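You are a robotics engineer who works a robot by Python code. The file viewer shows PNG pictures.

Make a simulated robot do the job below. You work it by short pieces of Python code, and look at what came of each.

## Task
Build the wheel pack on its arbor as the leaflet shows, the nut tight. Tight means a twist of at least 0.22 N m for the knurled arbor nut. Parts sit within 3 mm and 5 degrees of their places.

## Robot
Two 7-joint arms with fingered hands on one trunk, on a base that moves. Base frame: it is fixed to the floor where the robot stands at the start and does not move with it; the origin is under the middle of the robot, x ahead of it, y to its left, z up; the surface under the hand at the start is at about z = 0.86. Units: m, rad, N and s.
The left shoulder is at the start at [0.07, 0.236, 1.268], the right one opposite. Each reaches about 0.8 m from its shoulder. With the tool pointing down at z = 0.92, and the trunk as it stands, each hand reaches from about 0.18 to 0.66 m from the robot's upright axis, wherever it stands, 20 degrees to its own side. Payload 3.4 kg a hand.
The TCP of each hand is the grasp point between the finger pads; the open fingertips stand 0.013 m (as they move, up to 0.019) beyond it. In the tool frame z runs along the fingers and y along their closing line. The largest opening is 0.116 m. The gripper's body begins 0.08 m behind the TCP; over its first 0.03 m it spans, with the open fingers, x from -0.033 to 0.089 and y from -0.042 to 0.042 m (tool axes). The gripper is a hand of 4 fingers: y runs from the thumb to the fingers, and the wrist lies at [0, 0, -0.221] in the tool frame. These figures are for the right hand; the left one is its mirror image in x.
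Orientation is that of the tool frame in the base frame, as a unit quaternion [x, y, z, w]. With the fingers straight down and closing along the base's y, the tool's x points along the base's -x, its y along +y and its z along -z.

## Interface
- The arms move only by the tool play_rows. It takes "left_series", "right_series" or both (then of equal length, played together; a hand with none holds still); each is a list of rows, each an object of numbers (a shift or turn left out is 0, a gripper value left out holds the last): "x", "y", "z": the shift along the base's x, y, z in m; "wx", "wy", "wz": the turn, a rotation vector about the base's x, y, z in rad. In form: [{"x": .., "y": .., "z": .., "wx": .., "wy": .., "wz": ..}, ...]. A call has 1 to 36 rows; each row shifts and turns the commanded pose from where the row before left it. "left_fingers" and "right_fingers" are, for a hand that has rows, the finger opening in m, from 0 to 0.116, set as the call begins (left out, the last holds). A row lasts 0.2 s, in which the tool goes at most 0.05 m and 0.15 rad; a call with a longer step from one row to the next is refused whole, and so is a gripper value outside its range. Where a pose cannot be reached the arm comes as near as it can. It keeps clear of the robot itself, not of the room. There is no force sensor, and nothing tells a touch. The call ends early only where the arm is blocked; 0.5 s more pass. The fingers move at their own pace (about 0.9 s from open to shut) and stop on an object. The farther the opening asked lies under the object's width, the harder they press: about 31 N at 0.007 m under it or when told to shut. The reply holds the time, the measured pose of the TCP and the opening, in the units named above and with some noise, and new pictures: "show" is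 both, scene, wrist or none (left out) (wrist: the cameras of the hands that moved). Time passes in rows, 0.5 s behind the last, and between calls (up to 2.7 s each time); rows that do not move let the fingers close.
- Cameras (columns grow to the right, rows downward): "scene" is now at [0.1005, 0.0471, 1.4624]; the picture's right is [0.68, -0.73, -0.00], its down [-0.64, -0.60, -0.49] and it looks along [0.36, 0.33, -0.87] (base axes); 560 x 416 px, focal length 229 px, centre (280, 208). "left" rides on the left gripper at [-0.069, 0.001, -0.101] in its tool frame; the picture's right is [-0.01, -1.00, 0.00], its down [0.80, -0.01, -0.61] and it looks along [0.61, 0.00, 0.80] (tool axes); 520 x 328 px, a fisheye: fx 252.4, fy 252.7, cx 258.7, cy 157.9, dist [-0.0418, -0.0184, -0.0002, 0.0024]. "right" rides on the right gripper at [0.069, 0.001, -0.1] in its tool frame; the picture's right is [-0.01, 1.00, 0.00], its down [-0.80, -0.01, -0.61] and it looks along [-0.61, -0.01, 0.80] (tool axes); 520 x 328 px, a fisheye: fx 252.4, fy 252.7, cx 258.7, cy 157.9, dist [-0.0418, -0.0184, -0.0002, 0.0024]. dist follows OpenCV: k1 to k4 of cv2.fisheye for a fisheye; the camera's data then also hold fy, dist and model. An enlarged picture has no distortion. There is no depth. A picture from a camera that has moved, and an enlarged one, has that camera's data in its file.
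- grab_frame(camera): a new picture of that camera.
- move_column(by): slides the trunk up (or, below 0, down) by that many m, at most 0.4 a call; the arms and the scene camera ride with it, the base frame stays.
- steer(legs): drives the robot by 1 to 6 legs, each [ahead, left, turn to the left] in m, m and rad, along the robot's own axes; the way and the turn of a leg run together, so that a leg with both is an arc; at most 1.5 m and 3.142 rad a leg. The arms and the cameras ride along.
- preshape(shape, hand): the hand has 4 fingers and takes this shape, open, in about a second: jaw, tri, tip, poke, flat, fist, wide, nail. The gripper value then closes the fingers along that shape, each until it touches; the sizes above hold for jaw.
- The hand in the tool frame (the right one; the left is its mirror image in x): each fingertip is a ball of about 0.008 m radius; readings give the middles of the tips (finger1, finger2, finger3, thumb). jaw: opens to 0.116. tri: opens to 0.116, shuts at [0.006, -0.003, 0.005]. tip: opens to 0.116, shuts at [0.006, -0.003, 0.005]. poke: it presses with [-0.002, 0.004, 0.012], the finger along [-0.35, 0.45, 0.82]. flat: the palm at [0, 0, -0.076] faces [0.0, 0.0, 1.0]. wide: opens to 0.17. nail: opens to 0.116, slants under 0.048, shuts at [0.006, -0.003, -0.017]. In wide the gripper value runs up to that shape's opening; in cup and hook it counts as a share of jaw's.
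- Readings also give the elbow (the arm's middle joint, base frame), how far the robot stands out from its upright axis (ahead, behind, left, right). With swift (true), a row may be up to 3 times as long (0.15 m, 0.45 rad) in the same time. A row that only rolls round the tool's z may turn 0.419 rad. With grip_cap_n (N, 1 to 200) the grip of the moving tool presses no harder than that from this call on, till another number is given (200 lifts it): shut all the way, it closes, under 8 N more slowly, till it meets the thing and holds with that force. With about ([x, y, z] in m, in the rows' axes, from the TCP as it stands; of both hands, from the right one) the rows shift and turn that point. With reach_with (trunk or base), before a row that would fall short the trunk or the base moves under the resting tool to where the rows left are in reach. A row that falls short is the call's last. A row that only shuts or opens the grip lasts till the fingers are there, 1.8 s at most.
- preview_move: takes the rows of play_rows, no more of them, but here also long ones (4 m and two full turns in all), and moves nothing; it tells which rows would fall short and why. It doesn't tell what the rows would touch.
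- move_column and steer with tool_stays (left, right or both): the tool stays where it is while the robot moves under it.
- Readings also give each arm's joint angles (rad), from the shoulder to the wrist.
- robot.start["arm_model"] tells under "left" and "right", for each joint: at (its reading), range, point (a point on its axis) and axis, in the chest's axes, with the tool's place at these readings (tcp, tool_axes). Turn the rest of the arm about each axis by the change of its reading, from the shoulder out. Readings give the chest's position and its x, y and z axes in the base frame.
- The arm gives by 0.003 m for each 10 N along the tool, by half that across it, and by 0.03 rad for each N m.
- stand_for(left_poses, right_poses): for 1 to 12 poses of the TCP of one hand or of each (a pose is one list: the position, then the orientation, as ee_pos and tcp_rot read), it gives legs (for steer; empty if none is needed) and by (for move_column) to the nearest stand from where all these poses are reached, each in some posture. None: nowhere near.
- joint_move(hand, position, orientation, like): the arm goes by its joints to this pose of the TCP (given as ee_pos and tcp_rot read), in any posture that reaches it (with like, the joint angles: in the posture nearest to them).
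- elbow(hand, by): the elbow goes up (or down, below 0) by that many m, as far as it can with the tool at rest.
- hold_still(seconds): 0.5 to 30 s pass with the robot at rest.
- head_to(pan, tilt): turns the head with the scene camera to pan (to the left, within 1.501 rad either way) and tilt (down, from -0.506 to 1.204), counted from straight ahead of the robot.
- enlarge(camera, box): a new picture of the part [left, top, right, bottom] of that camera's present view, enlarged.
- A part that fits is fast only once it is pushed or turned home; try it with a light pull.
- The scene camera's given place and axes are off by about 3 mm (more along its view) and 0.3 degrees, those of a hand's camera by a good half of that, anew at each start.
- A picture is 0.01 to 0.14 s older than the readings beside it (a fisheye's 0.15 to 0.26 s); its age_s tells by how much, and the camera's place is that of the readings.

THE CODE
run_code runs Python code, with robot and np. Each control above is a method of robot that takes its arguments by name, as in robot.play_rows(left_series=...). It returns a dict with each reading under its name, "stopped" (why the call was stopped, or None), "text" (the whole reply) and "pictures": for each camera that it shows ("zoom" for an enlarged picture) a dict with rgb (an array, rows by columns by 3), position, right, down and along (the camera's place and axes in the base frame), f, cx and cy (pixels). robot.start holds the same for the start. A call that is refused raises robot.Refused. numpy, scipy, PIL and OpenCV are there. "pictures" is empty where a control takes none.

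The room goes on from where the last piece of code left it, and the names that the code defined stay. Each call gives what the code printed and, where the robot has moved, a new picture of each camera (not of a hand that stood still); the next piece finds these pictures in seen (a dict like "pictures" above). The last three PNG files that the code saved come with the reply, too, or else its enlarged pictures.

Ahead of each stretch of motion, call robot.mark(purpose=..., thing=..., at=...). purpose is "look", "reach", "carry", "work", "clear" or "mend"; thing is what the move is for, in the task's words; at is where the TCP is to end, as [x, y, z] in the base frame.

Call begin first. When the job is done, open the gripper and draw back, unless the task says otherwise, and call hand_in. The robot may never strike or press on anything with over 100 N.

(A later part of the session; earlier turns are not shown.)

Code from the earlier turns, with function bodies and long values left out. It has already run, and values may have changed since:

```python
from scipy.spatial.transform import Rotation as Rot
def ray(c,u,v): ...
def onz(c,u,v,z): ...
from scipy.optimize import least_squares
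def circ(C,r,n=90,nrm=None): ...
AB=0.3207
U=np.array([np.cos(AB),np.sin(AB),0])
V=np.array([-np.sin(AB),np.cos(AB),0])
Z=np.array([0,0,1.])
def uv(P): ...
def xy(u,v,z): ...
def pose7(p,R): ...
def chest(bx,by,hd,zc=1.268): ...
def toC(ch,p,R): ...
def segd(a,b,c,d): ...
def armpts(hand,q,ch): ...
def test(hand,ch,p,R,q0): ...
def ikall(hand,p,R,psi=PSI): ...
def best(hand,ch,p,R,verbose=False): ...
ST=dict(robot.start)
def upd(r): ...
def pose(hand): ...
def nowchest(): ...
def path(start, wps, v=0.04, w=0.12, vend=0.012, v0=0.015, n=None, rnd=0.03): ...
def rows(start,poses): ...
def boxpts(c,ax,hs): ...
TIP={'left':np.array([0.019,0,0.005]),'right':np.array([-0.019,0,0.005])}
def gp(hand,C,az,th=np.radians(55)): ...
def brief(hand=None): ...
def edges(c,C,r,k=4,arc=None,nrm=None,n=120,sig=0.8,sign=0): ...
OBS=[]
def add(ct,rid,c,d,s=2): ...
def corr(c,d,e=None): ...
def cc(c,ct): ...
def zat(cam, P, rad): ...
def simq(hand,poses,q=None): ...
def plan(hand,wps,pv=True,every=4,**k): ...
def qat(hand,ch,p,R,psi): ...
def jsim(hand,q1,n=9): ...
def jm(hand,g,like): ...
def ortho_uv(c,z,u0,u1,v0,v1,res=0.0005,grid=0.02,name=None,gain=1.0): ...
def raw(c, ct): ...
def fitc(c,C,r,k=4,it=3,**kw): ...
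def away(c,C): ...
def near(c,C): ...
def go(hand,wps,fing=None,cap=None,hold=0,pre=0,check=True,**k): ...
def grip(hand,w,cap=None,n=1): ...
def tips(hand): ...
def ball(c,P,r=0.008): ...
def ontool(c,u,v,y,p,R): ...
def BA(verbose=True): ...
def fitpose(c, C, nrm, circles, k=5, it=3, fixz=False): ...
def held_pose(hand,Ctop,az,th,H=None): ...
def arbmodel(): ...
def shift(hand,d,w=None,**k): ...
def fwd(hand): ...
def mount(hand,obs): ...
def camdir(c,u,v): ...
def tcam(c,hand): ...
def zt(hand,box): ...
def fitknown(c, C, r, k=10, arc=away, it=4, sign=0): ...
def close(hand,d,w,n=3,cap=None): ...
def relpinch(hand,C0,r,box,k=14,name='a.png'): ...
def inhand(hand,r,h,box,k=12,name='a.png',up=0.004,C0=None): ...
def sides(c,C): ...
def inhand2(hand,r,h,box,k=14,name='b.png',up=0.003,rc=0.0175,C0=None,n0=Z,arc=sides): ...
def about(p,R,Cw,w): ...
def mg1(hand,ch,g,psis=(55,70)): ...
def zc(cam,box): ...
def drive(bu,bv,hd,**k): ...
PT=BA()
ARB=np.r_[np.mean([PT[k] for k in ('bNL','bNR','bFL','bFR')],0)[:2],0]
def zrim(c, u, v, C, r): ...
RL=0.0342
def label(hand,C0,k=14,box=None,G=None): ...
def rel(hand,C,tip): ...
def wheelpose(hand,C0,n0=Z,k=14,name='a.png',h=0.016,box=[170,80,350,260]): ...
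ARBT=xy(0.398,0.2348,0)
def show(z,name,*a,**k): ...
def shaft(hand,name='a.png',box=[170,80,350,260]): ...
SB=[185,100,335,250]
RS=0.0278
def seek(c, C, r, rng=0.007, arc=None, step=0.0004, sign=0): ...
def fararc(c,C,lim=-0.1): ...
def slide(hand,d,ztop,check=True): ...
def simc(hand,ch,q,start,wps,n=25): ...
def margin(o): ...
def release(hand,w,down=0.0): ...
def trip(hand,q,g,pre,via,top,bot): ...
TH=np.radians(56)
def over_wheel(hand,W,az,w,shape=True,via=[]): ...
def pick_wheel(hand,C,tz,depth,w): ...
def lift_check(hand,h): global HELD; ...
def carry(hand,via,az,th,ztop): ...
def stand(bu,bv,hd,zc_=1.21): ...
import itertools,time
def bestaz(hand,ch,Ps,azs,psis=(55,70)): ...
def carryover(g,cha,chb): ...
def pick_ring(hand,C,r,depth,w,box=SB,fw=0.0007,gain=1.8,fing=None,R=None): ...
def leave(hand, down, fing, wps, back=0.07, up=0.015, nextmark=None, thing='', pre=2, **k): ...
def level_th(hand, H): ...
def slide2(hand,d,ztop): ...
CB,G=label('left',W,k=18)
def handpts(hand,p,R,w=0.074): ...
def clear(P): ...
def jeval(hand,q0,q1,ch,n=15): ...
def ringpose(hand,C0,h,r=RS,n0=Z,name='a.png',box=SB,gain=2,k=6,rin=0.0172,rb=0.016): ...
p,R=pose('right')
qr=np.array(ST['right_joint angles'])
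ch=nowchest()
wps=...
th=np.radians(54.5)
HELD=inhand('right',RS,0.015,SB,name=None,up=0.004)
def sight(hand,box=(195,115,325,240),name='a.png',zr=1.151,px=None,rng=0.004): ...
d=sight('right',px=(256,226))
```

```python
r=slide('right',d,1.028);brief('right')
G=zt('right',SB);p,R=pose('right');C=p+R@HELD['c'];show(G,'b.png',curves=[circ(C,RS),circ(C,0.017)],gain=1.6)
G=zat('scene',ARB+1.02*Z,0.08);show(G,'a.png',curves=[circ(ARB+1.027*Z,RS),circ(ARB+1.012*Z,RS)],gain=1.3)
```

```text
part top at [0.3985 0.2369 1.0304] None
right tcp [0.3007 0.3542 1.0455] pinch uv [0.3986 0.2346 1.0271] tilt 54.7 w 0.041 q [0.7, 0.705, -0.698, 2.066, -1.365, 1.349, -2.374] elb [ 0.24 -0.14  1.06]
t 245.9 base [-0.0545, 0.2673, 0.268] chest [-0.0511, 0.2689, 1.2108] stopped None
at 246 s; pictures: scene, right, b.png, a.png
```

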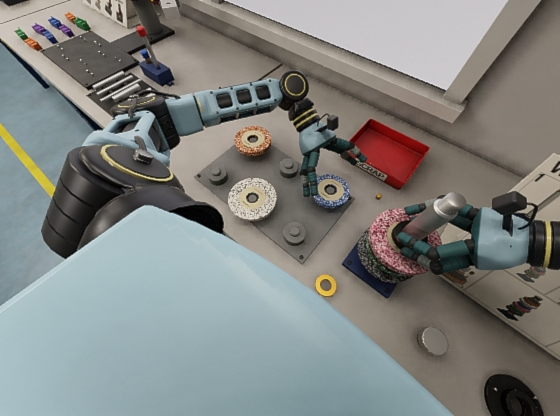

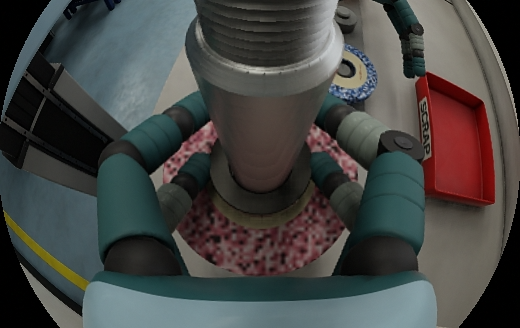

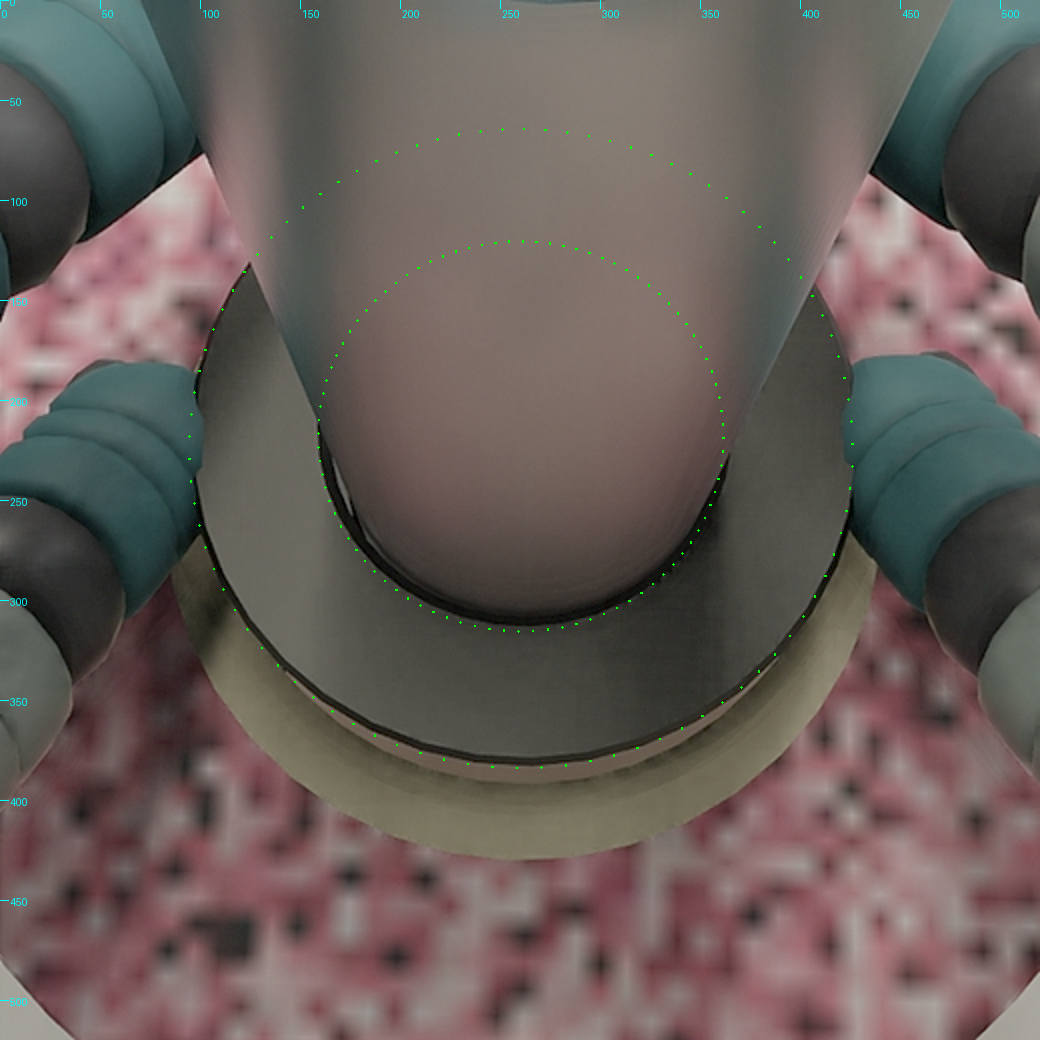

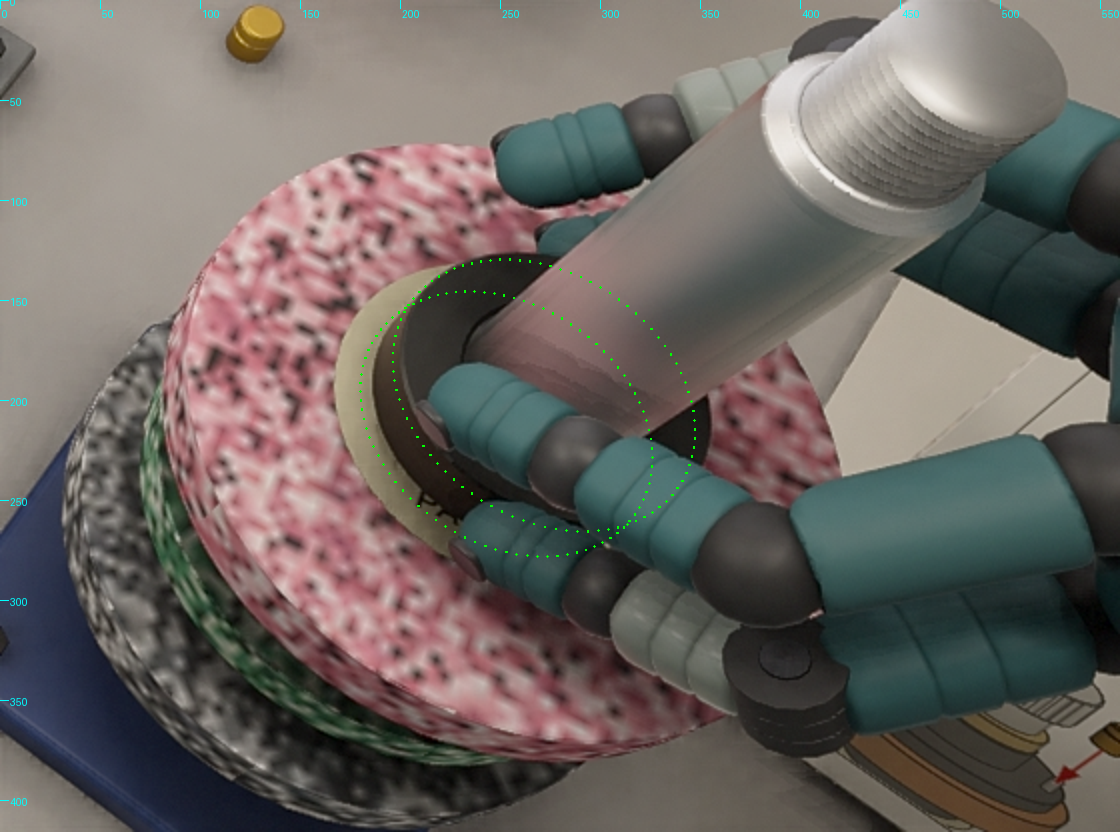

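```python
print([k for k in ST.keys()]);print(ST['text'][-900:])
gpark=gp('right',xy(0.40,0.03,1.10),1.55,np.radians(72))
p,R=pose('right');f,rt=fwd('right');wps=[(p-0.07*f+0.012*Z,R),gpark]
q1,o=simc('right',nowchest(),np.array(ST['right_joint angles']),pose('right'),wps);print(margin(o),q1.round(2))
for k in ('silver2','black3','cap3'): print(k, k in PT)
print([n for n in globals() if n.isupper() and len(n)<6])
```

```text
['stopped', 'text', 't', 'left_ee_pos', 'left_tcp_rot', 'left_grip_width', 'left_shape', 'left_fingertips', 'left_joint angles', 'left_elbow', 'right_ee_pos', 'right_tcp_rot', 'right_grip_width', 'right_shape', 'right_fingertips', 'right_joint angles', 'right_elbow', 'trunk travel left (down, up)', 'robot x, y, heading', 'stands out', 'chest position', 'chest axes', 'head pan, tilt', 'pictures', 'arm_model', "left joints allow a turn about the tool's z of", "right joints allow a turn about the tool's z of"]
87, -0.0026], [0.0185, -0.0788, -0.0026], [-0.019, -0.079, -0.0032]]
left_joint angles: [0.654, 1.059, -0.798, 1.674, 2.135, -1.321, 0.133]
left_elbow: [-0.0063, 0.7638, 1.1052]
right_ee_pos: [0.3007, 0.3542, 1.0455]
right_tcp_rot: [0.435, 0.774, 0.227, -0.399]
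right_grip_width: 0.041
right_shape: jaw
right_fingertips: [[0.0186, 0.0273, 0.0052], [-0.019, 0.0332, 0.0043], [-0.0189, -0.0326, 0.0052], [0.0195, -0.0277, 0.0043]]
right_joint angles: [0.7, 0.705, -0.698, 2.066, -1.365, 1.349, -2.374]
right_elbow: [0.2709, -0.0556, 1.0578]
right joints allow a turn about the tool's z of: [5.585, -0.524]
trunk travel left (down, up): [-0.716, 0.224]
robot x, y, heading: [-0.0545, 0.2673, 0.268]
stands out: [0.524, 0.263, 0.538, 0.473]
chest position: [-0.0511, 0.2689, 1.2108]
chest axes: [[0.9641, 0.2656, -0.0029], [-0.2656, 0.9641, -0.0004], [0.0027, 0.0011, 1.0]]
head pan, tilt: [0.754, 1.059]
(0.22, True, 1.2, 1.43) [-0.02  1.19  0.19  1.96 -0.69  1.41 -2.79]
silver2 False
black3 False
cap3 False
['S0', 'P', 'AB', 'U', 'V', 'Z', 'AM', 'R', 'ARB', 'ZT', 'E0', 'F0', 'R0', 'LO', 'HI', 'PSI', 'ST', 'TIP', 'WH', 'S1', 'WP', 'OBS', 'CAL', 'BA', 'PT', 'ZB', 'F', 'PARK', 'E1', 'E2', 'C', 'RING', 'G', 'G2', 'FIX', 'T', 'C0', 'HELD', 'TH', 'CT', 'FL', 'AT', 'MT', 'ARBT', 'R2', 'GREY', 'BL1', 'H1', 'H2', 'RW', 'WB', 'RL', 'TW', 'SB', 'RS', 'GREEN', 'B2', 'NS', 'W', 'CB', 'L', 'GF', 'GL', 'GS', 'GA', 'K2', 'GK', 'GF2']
at 246 s; pictures: none, as the robot has not moved
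```

```python
print(robot.start['stands out'])
gpark=gp('right',xy(0.42,0.06,1.075),1.6,np.radians(60))
p,R=pose('right');f,rt=fwd('right');wps=[(p-0.07*f+0.012*Z,R),gpark]
q1,o=simc('right',nowchest(),np.array(ST['right_joint angles']),pose('right'),wps);print(margin(o),q1.round(2))
leave('right',0.003,0.072,[gpark],thing='black spacer')
G=zat('right',ARB+1.02*Z,0.07);show(G,'a.png',curves=[circ(ARB+1.027*Z,RS),circ(ARB+1.012*Z,RS)],gain=1.5)
```

```text
[0.446, 0.263, 0.511, 0.292]
(0.35, True, 1.15, 1.44) [ 0.4   1.15 -0.22  1.96 -0.92  1.42 -2.65]
right tcp [0.3767 0.1939 1.0933] pinch uv [0.4188 0.0599 1.0744] tilt 59.4 w 0.0716 q [0.401, 1.154, -0.215, 1.969, -0.923, 1.428, -2.653] elb [ 0.15 -0.22  1.11]
t 252.1 base [-0.0545, 0.2673, 0.268] chest [-0.0518, 0.267, 1.2105] stopped None
at 252 s; pictures: scene, right, a.png
```

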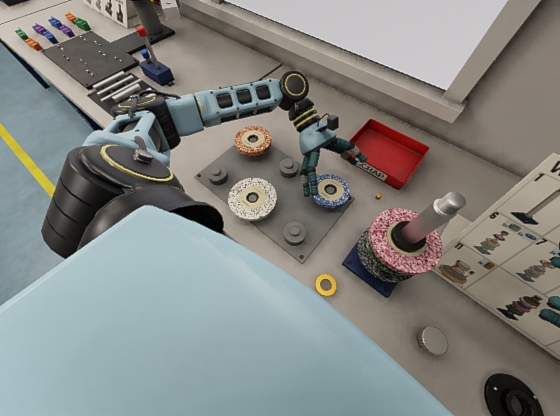

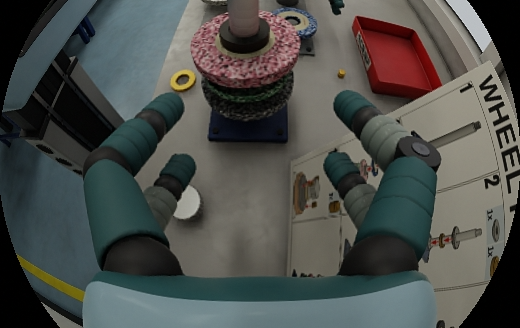

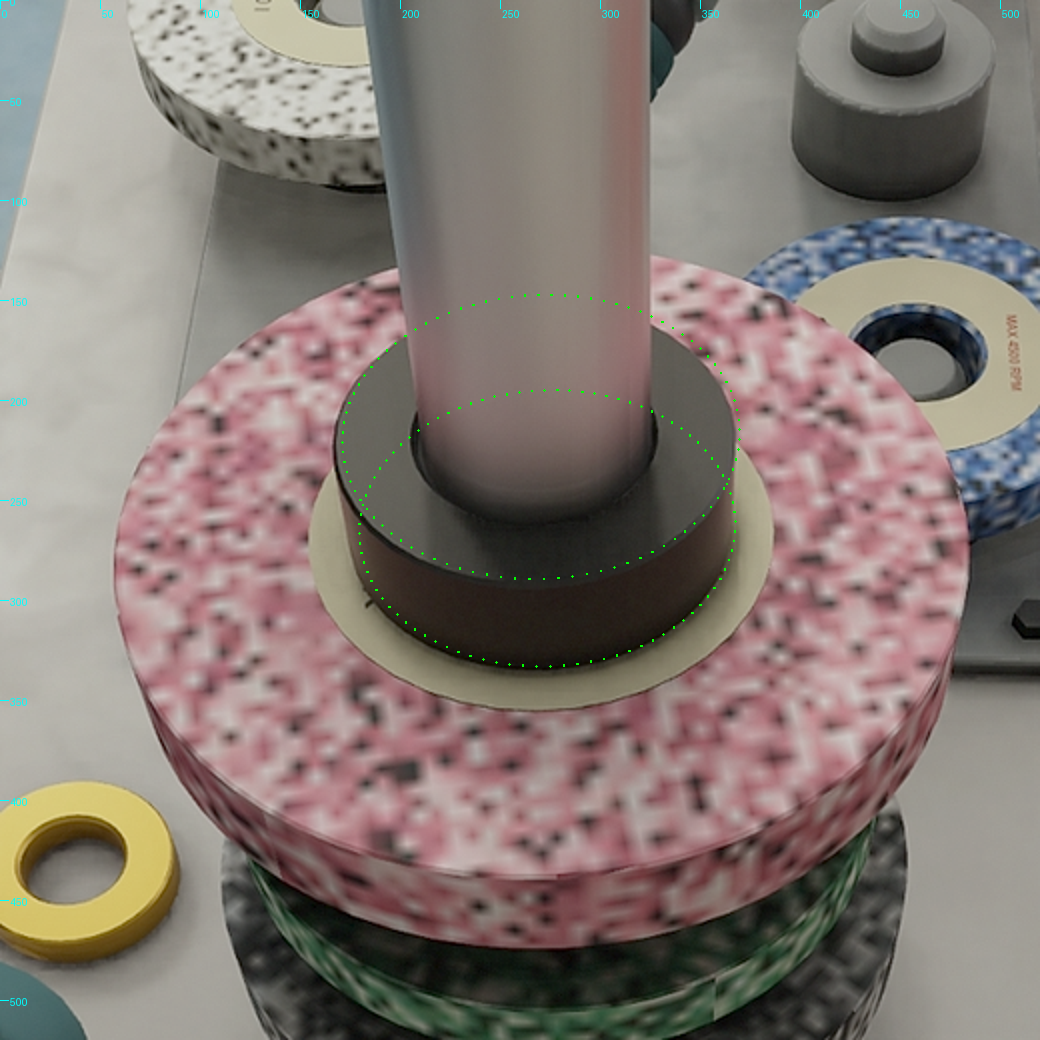

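```python
def pick_wheel(hand,C,tz,depth,w,fing=None,fw=0.0):
    p,R=pose(hand);T=np.array([TIP[hand][0],0,tz]);f,rt=fwd(hand)
    go(hand,[(C-depth*Z-fw*f-R@T,R)],v=0.016,vend=0.004,check=False,fing=fing)
    C,G=label(hand,C,box=[170,80,350,260],k=16);d=rel(hand,C,T);e=d-depth*Z-fw*f
    if np.linalg.norm(e)>0.004: show(G,'a.png',curves=[circ(C,RL)]);print('check first');return None
    close(hand,e if np.linalg.norm(e)>0.0007 else 0*e,w,n=3);print('closed',ST[hand+'_grip_width'],ST[hand+'_fingertips']);return C
robot.mark(purpose='reach',thing='blue wheel',at=gp('left',CB-0.0065*Z,-1.8,TH)[0].tolist())
Cc=pick_wheel('left',CB,0.005,0.0065,0.062,fing=0.118)
if Cc is not None:
    HELD=wheelpose('left',Cc,h=0.012,name=None)
    robot.mark(purpose='carry',thing='blue wheel',at=gp('left',ARB+1.032*Z,-1.9,TH)[0].tolist())
    ok=lift_check('left',0.012);print(ok,ST['left_fingertips'])
    HELD=wheelpose('left',pose('left')[0]+pose('left')[1]@HELD['c'],h=0.012);print(np.degrees(level_th('left',HELD)))
```

```text
part rel pinch: fwd -1.2 right 1.2 up 8.1 mm [0.4732 0.4269 0.9023]
closed 0.0729 [[-0.0187, 0.0391, 0.0055], [0.0204, 0.0553, 0.0051], [0.0189, -0.0563, 0.0052], [-0.0189, -0.0375, 0.0054]]
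wheel rel tips: fwd -0.4 right 1.3 up 7.6 mm; normal fwd 0.2 right -0.2 deg; rin 17.4 res 0.05 [0.471  0.4266 0.9024]
wheel rel tips: fwd -0.7 right 1.1 up 7.0 mm; normal fwd -0.1 right 0.1 deg; rin 17.4 res 0.05 [0.4736 0.4299 0.9227]
False [[-0.0187, 0.0391, 0.0055], [0.0186, 0.0542, 0.0026], [0.0193, -0.0528, 0.0031], [-0.0185, -0.0386, 0.0039]]
wheel rel tips: fwd -0.3 right 1.4 up 6.8 mm; normal fwd -0.1 right -0.1 deg; rin 17.4 res 0.05 [0.4732 0.4296 0.9225]
56.06822068790006
at 257 s; pictures: scene, left, a.png
```

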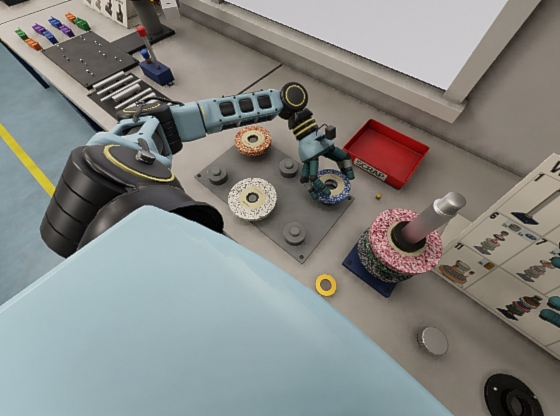

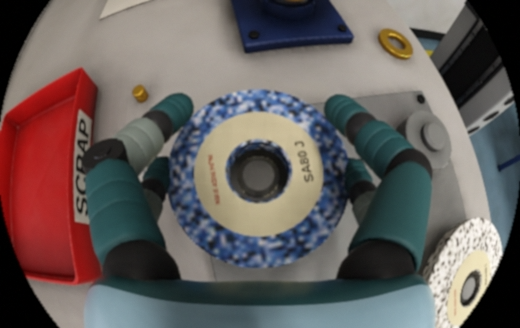

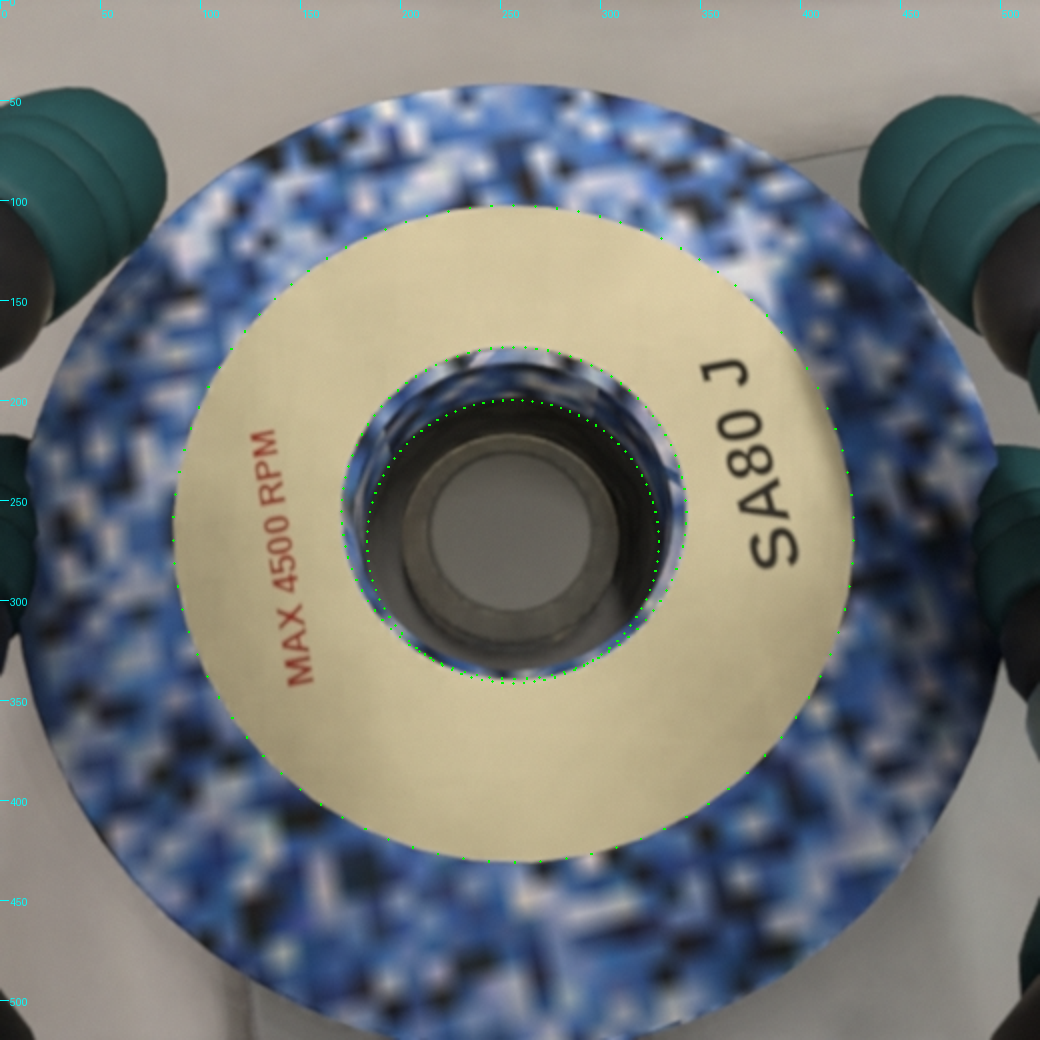

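```python
r=carry('left',[(xy(0.46,0.41,1.05),-1.8),(xy(0.425,0.325,1.18),-1.87)],-1.9,level_th('left',HELD),1.173)
HELD=wheelpose('left',pose('left')[0]+pose('left')[1]@HELD['c'],h=0.012,name=None)
d=sight('left',name='c.png');print(d)
if d is not None and np.linalg.norm(d)<0.0045:
    r=slide('left',d,1.0395);brief('left')
    p,R=pose('left');H2=wheelpose('left',p+R@HELD['c'],n0=R@HELD['n'],h=0.012,k=6,name='b.png');print((H2['c']-HELD['c'])*1e3)
    G=zat('right',ARB+1.025*Z,0.07);show(G,'a.png',curves=[circ(ARB+1.038*Z,0.05),circ(ARB+1.026*Z,0.05)])
```

```text
left tcp [0.3044 0.3376 1.1839] pinch uv [0.3975 0.2306 1.1654] tilt 55.8 w 0.0686 q [1.232, 0.637, -0.855, 1.972, 2.028, -1.306, 1.023] elb [0.35 0.63 1.15]
t 262.3 base [-0.0545, 0.2673, 0.268] chest [-0.0517, 0.266, 1.2073] stopped None
wheel rel tips: fwd -0.2 right 0.7 up 6.7 mm; normal fwd 0.2 right 0.0 deg; rin 17.4 res 0.05 [0.3979 0.2326 1.1733]
arbor rel bore: fwd -2.6 right 1.4 mm, part top above rim 22.3 mm; r 12.0 res 0.06 n 64 [0.3974 0.2355 1.151 ]
[-0.00138139  0.00263363 -0.        ]
part top at [0.3974 0.235  1.0409] None
left tcp [0.3032 0.3398 1.0515] pinch uv [0.397  0.233  1.0329] tilt 56.0 w 0.0686 q [0.939, 0.731, -0.976, 2.03, 1.869, -1.15, 0.782] elb [0.31 0.66 1.09]
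t 267.1 base [-0.0545, 0.2673, 0.268] chest [-0.0516, 0.2671, 1.2098] stopped None
wheel rel tips: fwd -0.8 right 0.9 up 6.8 mm; normal fwd -0.5 right 0.1 deg; rin 17.3 res 0.06 [0.3974 0.2357 1.041 ]
[ 0.20364293 -0.20926263 -0.61756342]
at 269 s; pictures: scene, left, c.png, b.png, a.png
```

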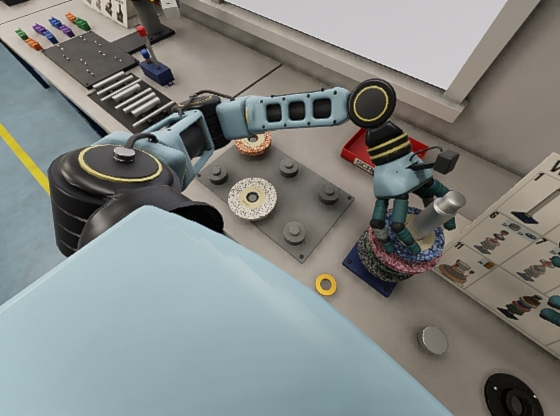

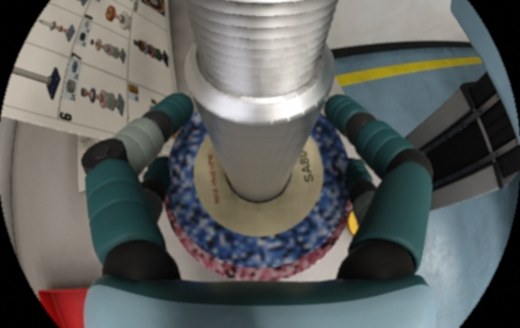

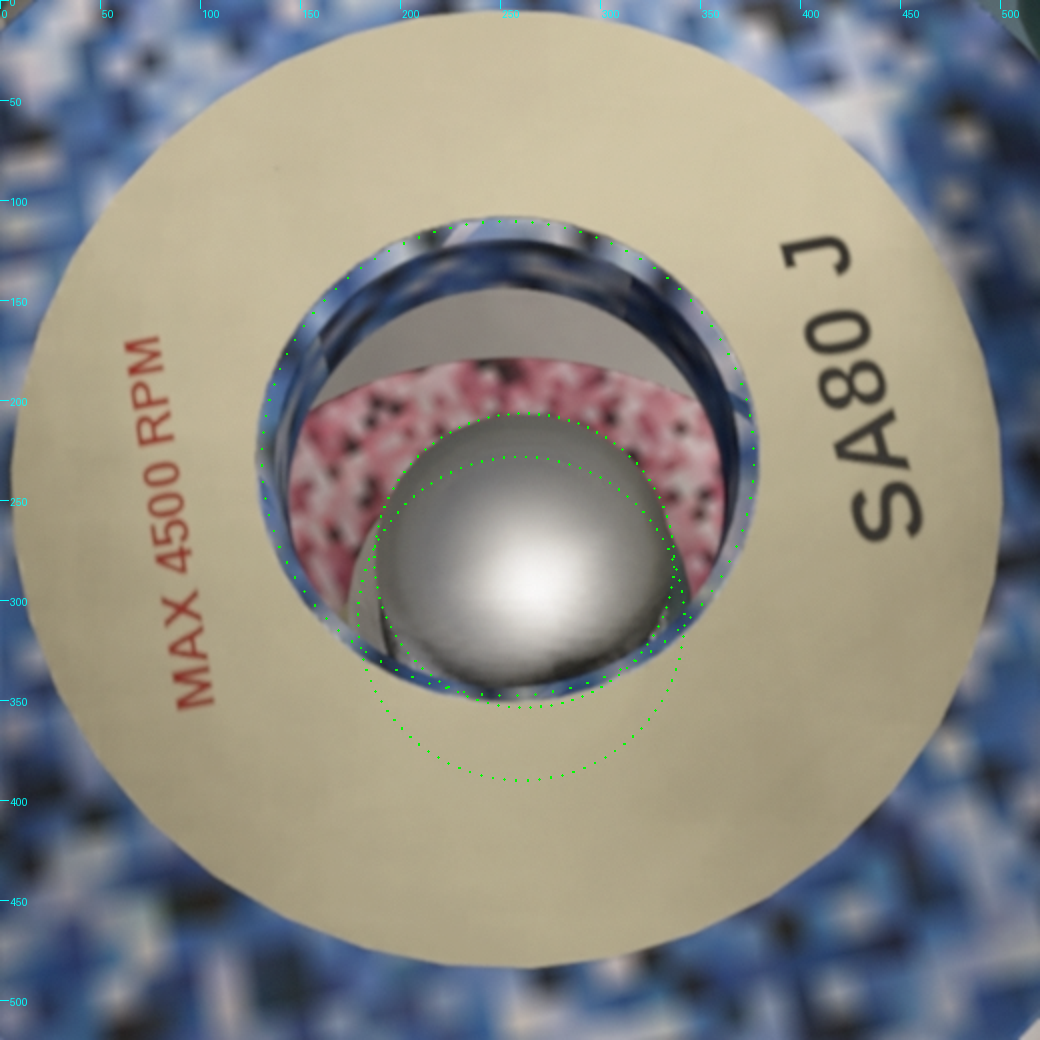

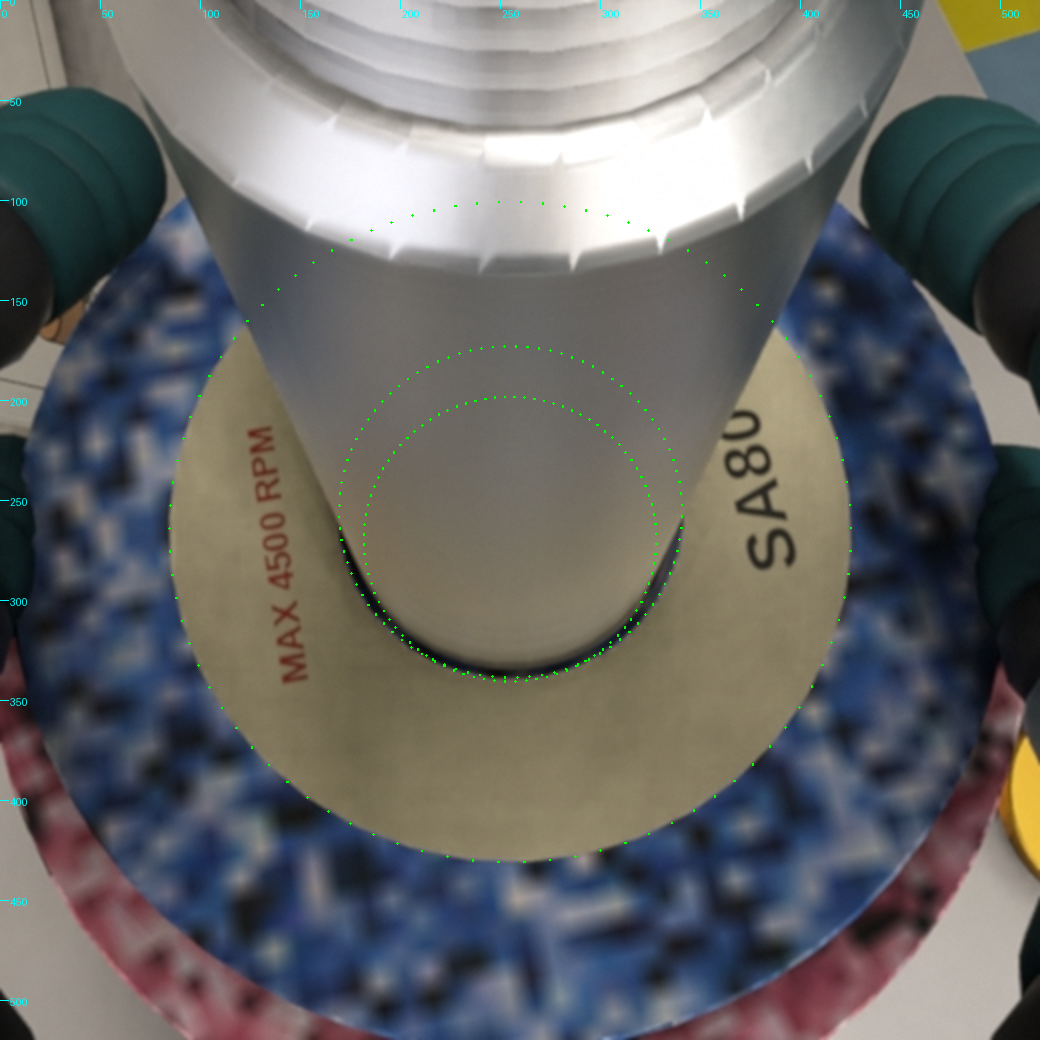

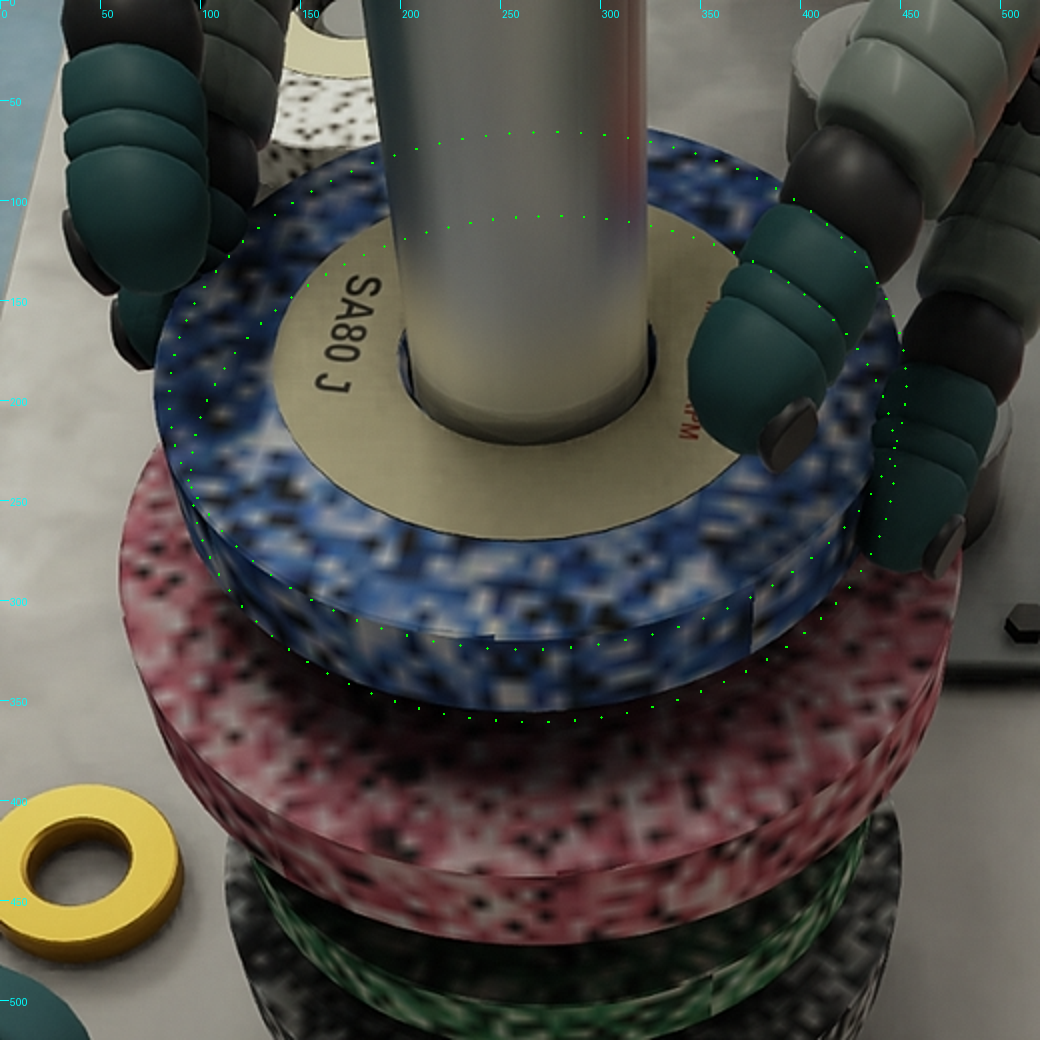

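```python
S2=xy(0.784,-0.15,0.884);B3=xy(0.76,-0.25,0.875);K3=xy(0.713,-0.06,0.873)
def dleaf(P):
    P=np.atleast_2d(P);u=P@U;v=P@V;z=P[...,2]
    a=np.array([0.46,0.867]);b=np.array([0.616,1.123]);X=np.stack([u,z],-1);t=np.clip(((X-a)@(b-a))/((b-a)@(b-a)),0,1)
    dl=np.linalg.norm(X-a-t[...,None]*(b-a),axis=-1);dl=np.hypot(dl,np.maximum(np.maximum(v-0.143,-0.275-v),0))
    dg=np.sqrt(np.maximum(np.maximum(0.55-u,u-0.65),0)**2+np.minimum(abs(v+0.18),abs(v-0.067))**2+np.maximum(z-1.0,0)**2)
    return np.minimum(dl,dg)
def armclear(Sw,Ew,Ww):
    t=np.linspace(0,1,9)[:,None,None];A=Sw+t*(Ew-Sw);B=Ew+t*(Ww-Ew)
    da=lambda P:np.hypot(np.hypot(P@U-0.3987,P@V-0.236),np.maximum(P[...,2]-1.151,0))-0.03
    return np.minimum.reduce([(dleaf(A)-0.06).min(0),(dleaf(B)-0.048).min(0),(da(A)-0.06).min(0),(da(B)-0.048).min(0),Ew[:,2]-0.89-0.06])
def legfree(bu,bv,hd):
    a=hd-AB;d=Rot.from_euler('z',-a).apply([0.27-bu,-0.29-bv,0]);return np.hypot(max(abs(d[0])-0.28,0),max(abs(d[1])-0.28,0))-0.03
def score(hand,ch,g,psis=np.radians(np.arange(30,131,10)),q6=1,w=0.045):
    o=ikall(hand,*toC(ch,*g),psi=psis)
    if o is None: return -1,None
    Q,El,mg,ps,S,W=o;Ew=El@ch[1].T+ch[0];Sw=ch[1]@S+ch[0];Ww=ch[1]@W+ch[0]
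    c=np.minimum(armclear(Sw,Ew,Ww),dleaf(handpts(hand,*g,w=w)).min())
    sc=np.where((Q[:,1]<1.5)&(Q[:,5]*q6>0.15),np.minimum(mg,c*6),-1);i=sc.argmax()
    return sc[i],(Q[i].round(2),round(np.degrees(ps[i])),round(c[i],3))
res=[];t0=time.time()
for bu,bv,hr,zc_ in itertools.product([0.10,0.16],[0.0,0.04,0.08,0.12],[0,0.3,0.6,0.9],[1.15,1.28,1.42]):
    if legfree(bu,bv,AB+hr)<0: continue
    ch=stand(bu,bv,AB+hr,zc_);row=[]
    for P in (S2,B3):
        b=max(((score('right',ch,gp('right',P-0.004*Z,az,np.radians(th)))+(az,th)) for az in np.arange(0.2,1.9,0.2) for th in (42,56)),key=lambda x:x[0]);row.append(b)
    res.append((min(r[0] for r in row),bu,bv,hr,zc_,row))
res.sort(key=lambda x:-x[0]);print(time.time()-t0)
for r in res[:14]: print(round(r[0],2),r[1:5],round(legfree(r[1],r[2],AB+r[3]),3),[(round(x[0],2),x[1],round(x[2],1),x[3]) for x in r[5]])
```

```text
4.744825124740601
0.18 (0.16, 0.04, 0.3, 1.15) 0.038 [(np.float64(0.18), (array([ 0.36,  1.23, -0.45,  1.46, -0.98,  0.93, -2.79]), 80, np.float64(0.029)), np.float64(1.2), 56), (np.float64(0.39), (array([-0.6 ,  1.16,  0.48,  1.7 , -1.18,  0.71, -2.52]), 80, np.float64(0.065)), np.float64(0.8), 56)]
0.16 (0.1, 0.0, 0.3, 1.15) 0.017 [(np.float64(0.16), (array([ 0.9 ,  1.07, -0.97,  1.17, -0.93,  0.93, -2.82]), 80, np.float64(0.027)), np.float64(1.2), 56), (np.float64(0.42), (array([ 0.18,  1.36, -0.4 ,  1.52, -1.  ,  0.56, -2.54]), 90, np.float64(0.069)), np.float64(0.8), 56)]
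0.15 (0.1, 0.0, 0.6, 1.15) 0.025 [(np.float64(0.15), (array([-0.47,  1.22,  0.43,  1.42, -0.96,  0.96, -2.82]), 80, np.float64(0.024)), np.float64(1.2), 56), (np.float64(0.36), (array([-0.79,  0.87,  0.89,  1.66, -1.31,  0.85, -2.5 ]), 70, np.float64(0.059)), np.float64(0.8), 56)]
0.12 (0.16, 0.04, 0, 1.15) 0.02 [(np.float64(0.12), (array([ 1.13,  0.79, -1.24,  1.1 , -0.91,  0.96, -2.86]), 80, np.float64(0.02)), np.float64(1.2), 56), (np.float64(0.41), (array([ 1.02,  1.16, -1.27,  1.47, -0.95,  0.58, -2.59]), 90, np.float64(0.068)), np.float64(0.8), 56)]
0.11 (0.16, 0.04, 0.6, 1.28) 0.024 [(np.float64(0.11), (array([ 1.41,  1.41, -2.22,  1.12, -0.25,  0.97,  2.69]), 130, np.float64(0.018)), np.float64(1.6), 42), (np.float64(0.34), (array([-0.81,  1.27,  0.13,  1.04, -0.17,  1.04,  2.6 ]), 120, np.float64(0.063)), np.float64(1.2), 56)]
0.1 (0.16, 0.04, 0.6, 1.15) 0.024 [(np.float64(0.1), (array([-0.9 ,  1.04,  0.85,  1.63, -0.98,  1.  , -2.84]), 80, np.float64(0.017)), np.float64(1.2), 56), (np.float64(0.25), (array([-0.79,  0.61,  1.07,  1.77, -1.39,  1.07, -2.57]), 60, np.float64(0.042)), np.float64(0.8), 56)]
0.08 (0.16, 0.04, 0.3, 1.28) 0.038 [(np.float64(0.08), (array([ 0.95,  1.14, -1.56,  1.12, -0.24,  0.74,  2.84]), 110, np.float64(0.013)), np.float64(1.2), 56), (np.float64(0.43), (array([ 1.16,  1.31, -2.03,  1.18,  0.26,  0.73,  2.53]), 130, np.float64(0.072)), np.float64(1.0), 56)]
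0.07 (0.16, 0.08, 0.3, 1.15) 0.076 [(np.float64(0.07), (array([ 0.27,  1.24, -0.34,  1.38, -0.93,  1.02, -2.88]), 80, np.float64(0.012)), np.float64(1.2), 56), (np.float64(0.33), (array([-0.63,  1.15,  0.54,  1.59, -1.08,  0.8 , -2.66]), 80, np.float64(0.055)), np.float64(0.8), 56)]
0.06 (0.16, 0.04, 0.6, 1.42) 0.024 [(np.float64(0.06), (array([ 0.56,  0.99, -1.48,  0.54, -0.11,  0.96,  2.55]), 130, np.float64(0.011)), np.float64(1.4), 42), (np.float64(0.18), (array([-0.22,  0.97, -0.51,  0.7 ,  0.14,  0.8 ,  2.39]), 120, np.float64(0.031)), np.float64(0.8), 56)]
0.06 (0.16, 0.08, 0.6, 1.28) 0.057 [(np.float64(0.06), (array([ 1.08,  1.31, -1.88,  0.79, -0.32,  1.29,  2.51]), 130, np.float64(0.01)), np.float64(1.8), 42), (np.float64(0.23), (array([-0.59,  1.18,  0.11,  0.81, -0.38,  1.23,  2.65]), 110, np.float64(0.038)), np.float64(1.2), 56)]
0.06 (0.1, 0.04, 0.3, 1.15) 0.055 [(np.float64(0.06), (array([ 0.87,  1.09, -0.92,  1.09, -0.89,  1.02, -2.91]), 80, np.float64(0.01)), np.float64(1.2), 56), (np.float64(0.36), (array([-0.02,  1.24, -0.06,  1.43, -1.09,  0.74, -2.59]), 80, np.float64(0.061)), np.float64(0.8), 56)]
0.05 (0.1, 0.0, 0.6, 1.28) 0.025 [(np.float64(0.05), (array([ 0.08,  1.23, -0.51,  1.07, -0.47,  0.81,  2.94]), 100, np.float64(0.009)), np.float64(1.2), 56), (np.float64(0.4), (array([-0.36,  1.44, -0.48,  1.12,  0.24,  0.76,  2.56]), 130, np.float64(0.067)), np.float64(1.0), 56)]
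0.05 (0.16, 0.08, 0.9, 1.28) 0.006 [(np.float64(0.05), (array([-1.1 ,  1.32,  0.33,  0.83, -0.38,  1.35,  2.42]), 130, np.float64(0.016)), np.float64(1.8), 42), (np.float64(0.09), (array([-1.06,  0.72,  0.82,  0.9 , -0.56,  1.19,  2.74]), 100, np.float64(0.017)), np.float64(1.0), 56)]
0.04 (0.1, 0.04, 0.6, 1.15) 0.058 [(np.float64(0.04), (array([-0.53,  1.21,  0.52,  1.32, -0.92,  1.05, -2.91]), 80, np.float64(0.006)), np.float64(1.2), 56), (np.float64(0.3), (array([-0.8 ,  0.88,  0.94,  1.54, -1.22,  0.93, -2.63]), 70, np.float64(0.05)), np.float64(0.8), 56)]
at 269 s; pictures: none, as the robot has not moved
```

```python
def table(hand,ch,g,psis,q6=1,w=0.045,q2max=1.57):
    o=ikall(hand,*toC(ch,*g),psi=np.radians(psis))
    if o is None: return None
    Q,El,mg,ps,S,W=o;Ew=El@ch[1].T+ch[0];Sw=ch[1]@S+ch[0];Ww=ch[1]@W+ch[0]
    c=np.minimum(armclear(Sw,Ew,Ww),dleaf(handpts(hand,*g,w=w)).min());ok=(Q[:,1]<q2max)&(Q[:,5]*q6>0)
    return Q[ok],mg[ok],c[ok],np.degrees(ps[ok]),Ew[ok]
res=[];t0=time.time()
for bu,bv,hr,zc_ in itertools.product([0.10,0.14,0.18],[-0.02,0.0,0.02,0.04],[0.1,0.2,0.3,0.45],[1.05,1.12,1.2]):
    if legfree(bu,bv,AB+hr)<0.0: continue
    ch=stand(bu,bv,AB+hr,zc_);b=[]
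    for az in np.arange(0.9,1.65,0.1):
        for th in (50,58):
            t=table('right',ch,gp('right',S2-0.004*Z,az,np.radians(th)),[65,75,85])
            if t is None or len(t[0])<3: continue
            b.append((min(t[1].min()/4,t[2].min()),round(az,1),th,t[1].round(2),t[2].round(3),t[0][1].round(2)))
    if b: res.append((max(b,key=lambda x:x[0]),bu,bv,hr,zc_))
res.sort(key=lambda x:-x[0][0]);print(time.time()-t0)
for r in res[:8]: print(r[1:],round(legfree(r[1],r[2],AB+r[3]),3),r[0])
print('over the top')
res=[]
for bu,bv,hr,zc_ in itertools.product([0.12,0.17],[0.0,0.05,0.1],[0.3,0.6,0.9,1.2],[1.33,1.43]):
    if legfree(bu,bv,AB+hr)<0.0: continue
    ch=stand(bu,bv,AB+hr,zc_);b=[]
    for az in np.arange(0,3.2,0.4):
        for th in (0,20,30):
            t=table('right',ch,gp('right',S2-0.004*Z,az,np.radians(th)),[90,110,130,150])
            if t is None or len(t[0])<1: continue
            s=np.minimum(t[1]/4,t[2]);i=s.argmax();b.append((s[i],round(az,1),th,t[3][i].round(),t[1][i].round(2),t[2][i].round(3),t[0][i].round(2)))
    if b: res.append((max(b,key=lambda x:x[0]),bu,bv,hr,zc_))
res.sort(key=lambda x:-x[0][0])
for r in res[:6]: print(r[1:],round(legfree(r[1],r[2],AB+r[3]),3),r[0])
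```

```text
3.8318846225738525
(0.18, 0.02, 0.2, 1.12) 0.012 (np.float64(0.04233796498774216), np.float64(1.2), 58, array([0.4 , 0.35, 0.26]), array([0.042, 0.047, 0.047]), array([ 0.59,  1.15, -0.62,  1.55, -1.07,  0.92, -2.65]))
(0.18, 0.02, 0.3, 1.12) 0.013 (np.float64(0.041523887247353244), np.float64(1.2), 58, array([0.41, 0.35, 0.26]), array([0.042, 0.046, 0.047]), array([ 0.13,  1.21, -0.16,  1.63, -1.08,  0.93, -2.65]))
(0.18, 0.02, 0.1, 1.12) 0.007 (np.float64(0.040830691230320335), np.float64(1.2), 58, array([0.38, 0.33, 0.25]), array([0.041, 0.045, 0.045]), array([ 0.88,  1.02, -0.92,  1.44, -1.05,  0.92, -2.67]))
(0.14, 0.0, 0.3, 1.12) 0.005 (np.float64(0.040707994378730974), np.float64(1.2), 58, array([0.39, 0.33, 0.25]), array([0.041, 0.045, 0.045]), array([ 0.56,  1.16, -0.57,  1.46, -1.06,  0.93, -2.67]))
(0.14, 0.0, 0.2, 1.12) 0.0 (np.float64(0.039393037561496744), np.float64(1.2), 58, array([0.37, 0.31, 0.23]), array([0.039, 0.043, 0.044]), array([ 0.87,  1.04, -0.89,  1.35, -1.04,  0.93, -2.69]))
(0.14, 0.0, 0.45, 1.12) 0.008 (np.float64(0.03829072186235627), np.float64(1.2), 58, array([0.39, 0.33, 0.24]), array([0.038, 0.043, 0.044]), array([-0.18,  1.22,  0.18,  1.58, -1.06,  0.94, -2.67]))
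(0.18, 0.02, 0.1, 1.05) 0.007 (np.float64(0.03735134771687593), np.float64(1.5), 50, array([0.27, 0.22, 0.17]), array([0.037, 0.039, 0.039]), array([ 1.3 ,  0.89, -1.16,  1.18, -1.  ,  1.34, -2.78]))
(0.14, 0.0, 0.3, 1.05) 0.005 (np.float64(0.03668872285156605), np.float64(1.5), 50, array([0.27, 0.23, 0.17]), array([0.037, 0.04 , 0.04 ]), array([ 1.19,  1.1 , -1.03,  1.2 , -1.  ,  1.34, -2.77]))
over the top
(0.17, 0.1, 0.9, 1.43) 0.011 (np.float64(0.09159503793708239), np.float64(0.4), 0, np.float64(150.0), np.float64(0.92), np.float64(0.092), array([ 0.34,  1.37, -1.5 ,  0.96, -0.84,  0.57, -1.91]))
(0.17, 0.05, 0.6, 1.43) 0.027 (np.float64(0.07657301154997964), np.float64(0.4), 0, np.float64(130.0), np.float64(0.61), np.float64(0.077), array([ 1.01,  0.96, -1.96,  0.85, -1.19,  0.73, -1.58]))
(0.12, 0.05, 0.9, 1.43) 0.019 (np.float64(0.07256611028576489), np.float64(0.8), 0, np.float64(150.0), np.float64(0.65), np.float64(0.073), array([ 0.75,  1.17, -1.92,  0.69, -0.7 ,  0.69, -2.32]))
(0.17, 0.1, 0.6, 1.43) 0.068 (np.float64(0.07161113108405347), np.float64(0.8), 0, np.float64(130.0), np.float64(0.72), np.float64(0.072), array([ 0.92,  1.04, -1.85,  0.84, -1.19,  0.73, -2.09]))
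(0.17, 0.1, 0.9, 1.33) 0.011 (np.float64(0.07141933774339561), np.float64(2.8), 30, np.float64(150.0), np.float64(0.55), np.float64(0.071), array([ 0.67,  1.35, -1.78,  0.59, -0.55,  1.41,  1.68]))
(0.17, 0.05, 0.6, 1.33) 0.027 (np.float64(0.06847039256243562), np.float64(2.4), 20, np.float64(130.0), np.float64(0.36), np.float64(0.068), array([ 1.39,  1.18, -2.21,  1.05, -0.81,  1.05,  2.43]))
at 269 s; pictures: none, as the robot has not moved
```

```python
GRc=cc(robot.grab_frame(camera='right')['pictures']['right'],'right');GLc=cc(robot.grab_frame(camera='left')['pictures']['left'],'left')
ch=nowchest()
def boxc(x0,x1,y,z0,z1,n=12):
    E=[];c=[(x,s*y,z) for x in (x0,x1) for s in (-1,1) for z in (z0,z1)]
    for a,b in itertools.combinations(c,2):
        if sum(i!=j for i,j in zip(a,b))==1: E+=list(np.linspace(a,b,n))
    return np.array(E)@ch[1].T+ch[0]
bx=boxc(0.0,0.16,0.12,-0.2,0.0)
show(GRc,'a.png',curves=[bx],gain=2);show(GLc,'b.png',curves=[bx],gain=1.3)
print(type(OBS),len(OBS))
```

```text
<class 'list'> 103
at 271 s; pictures: a.png, b.png
```

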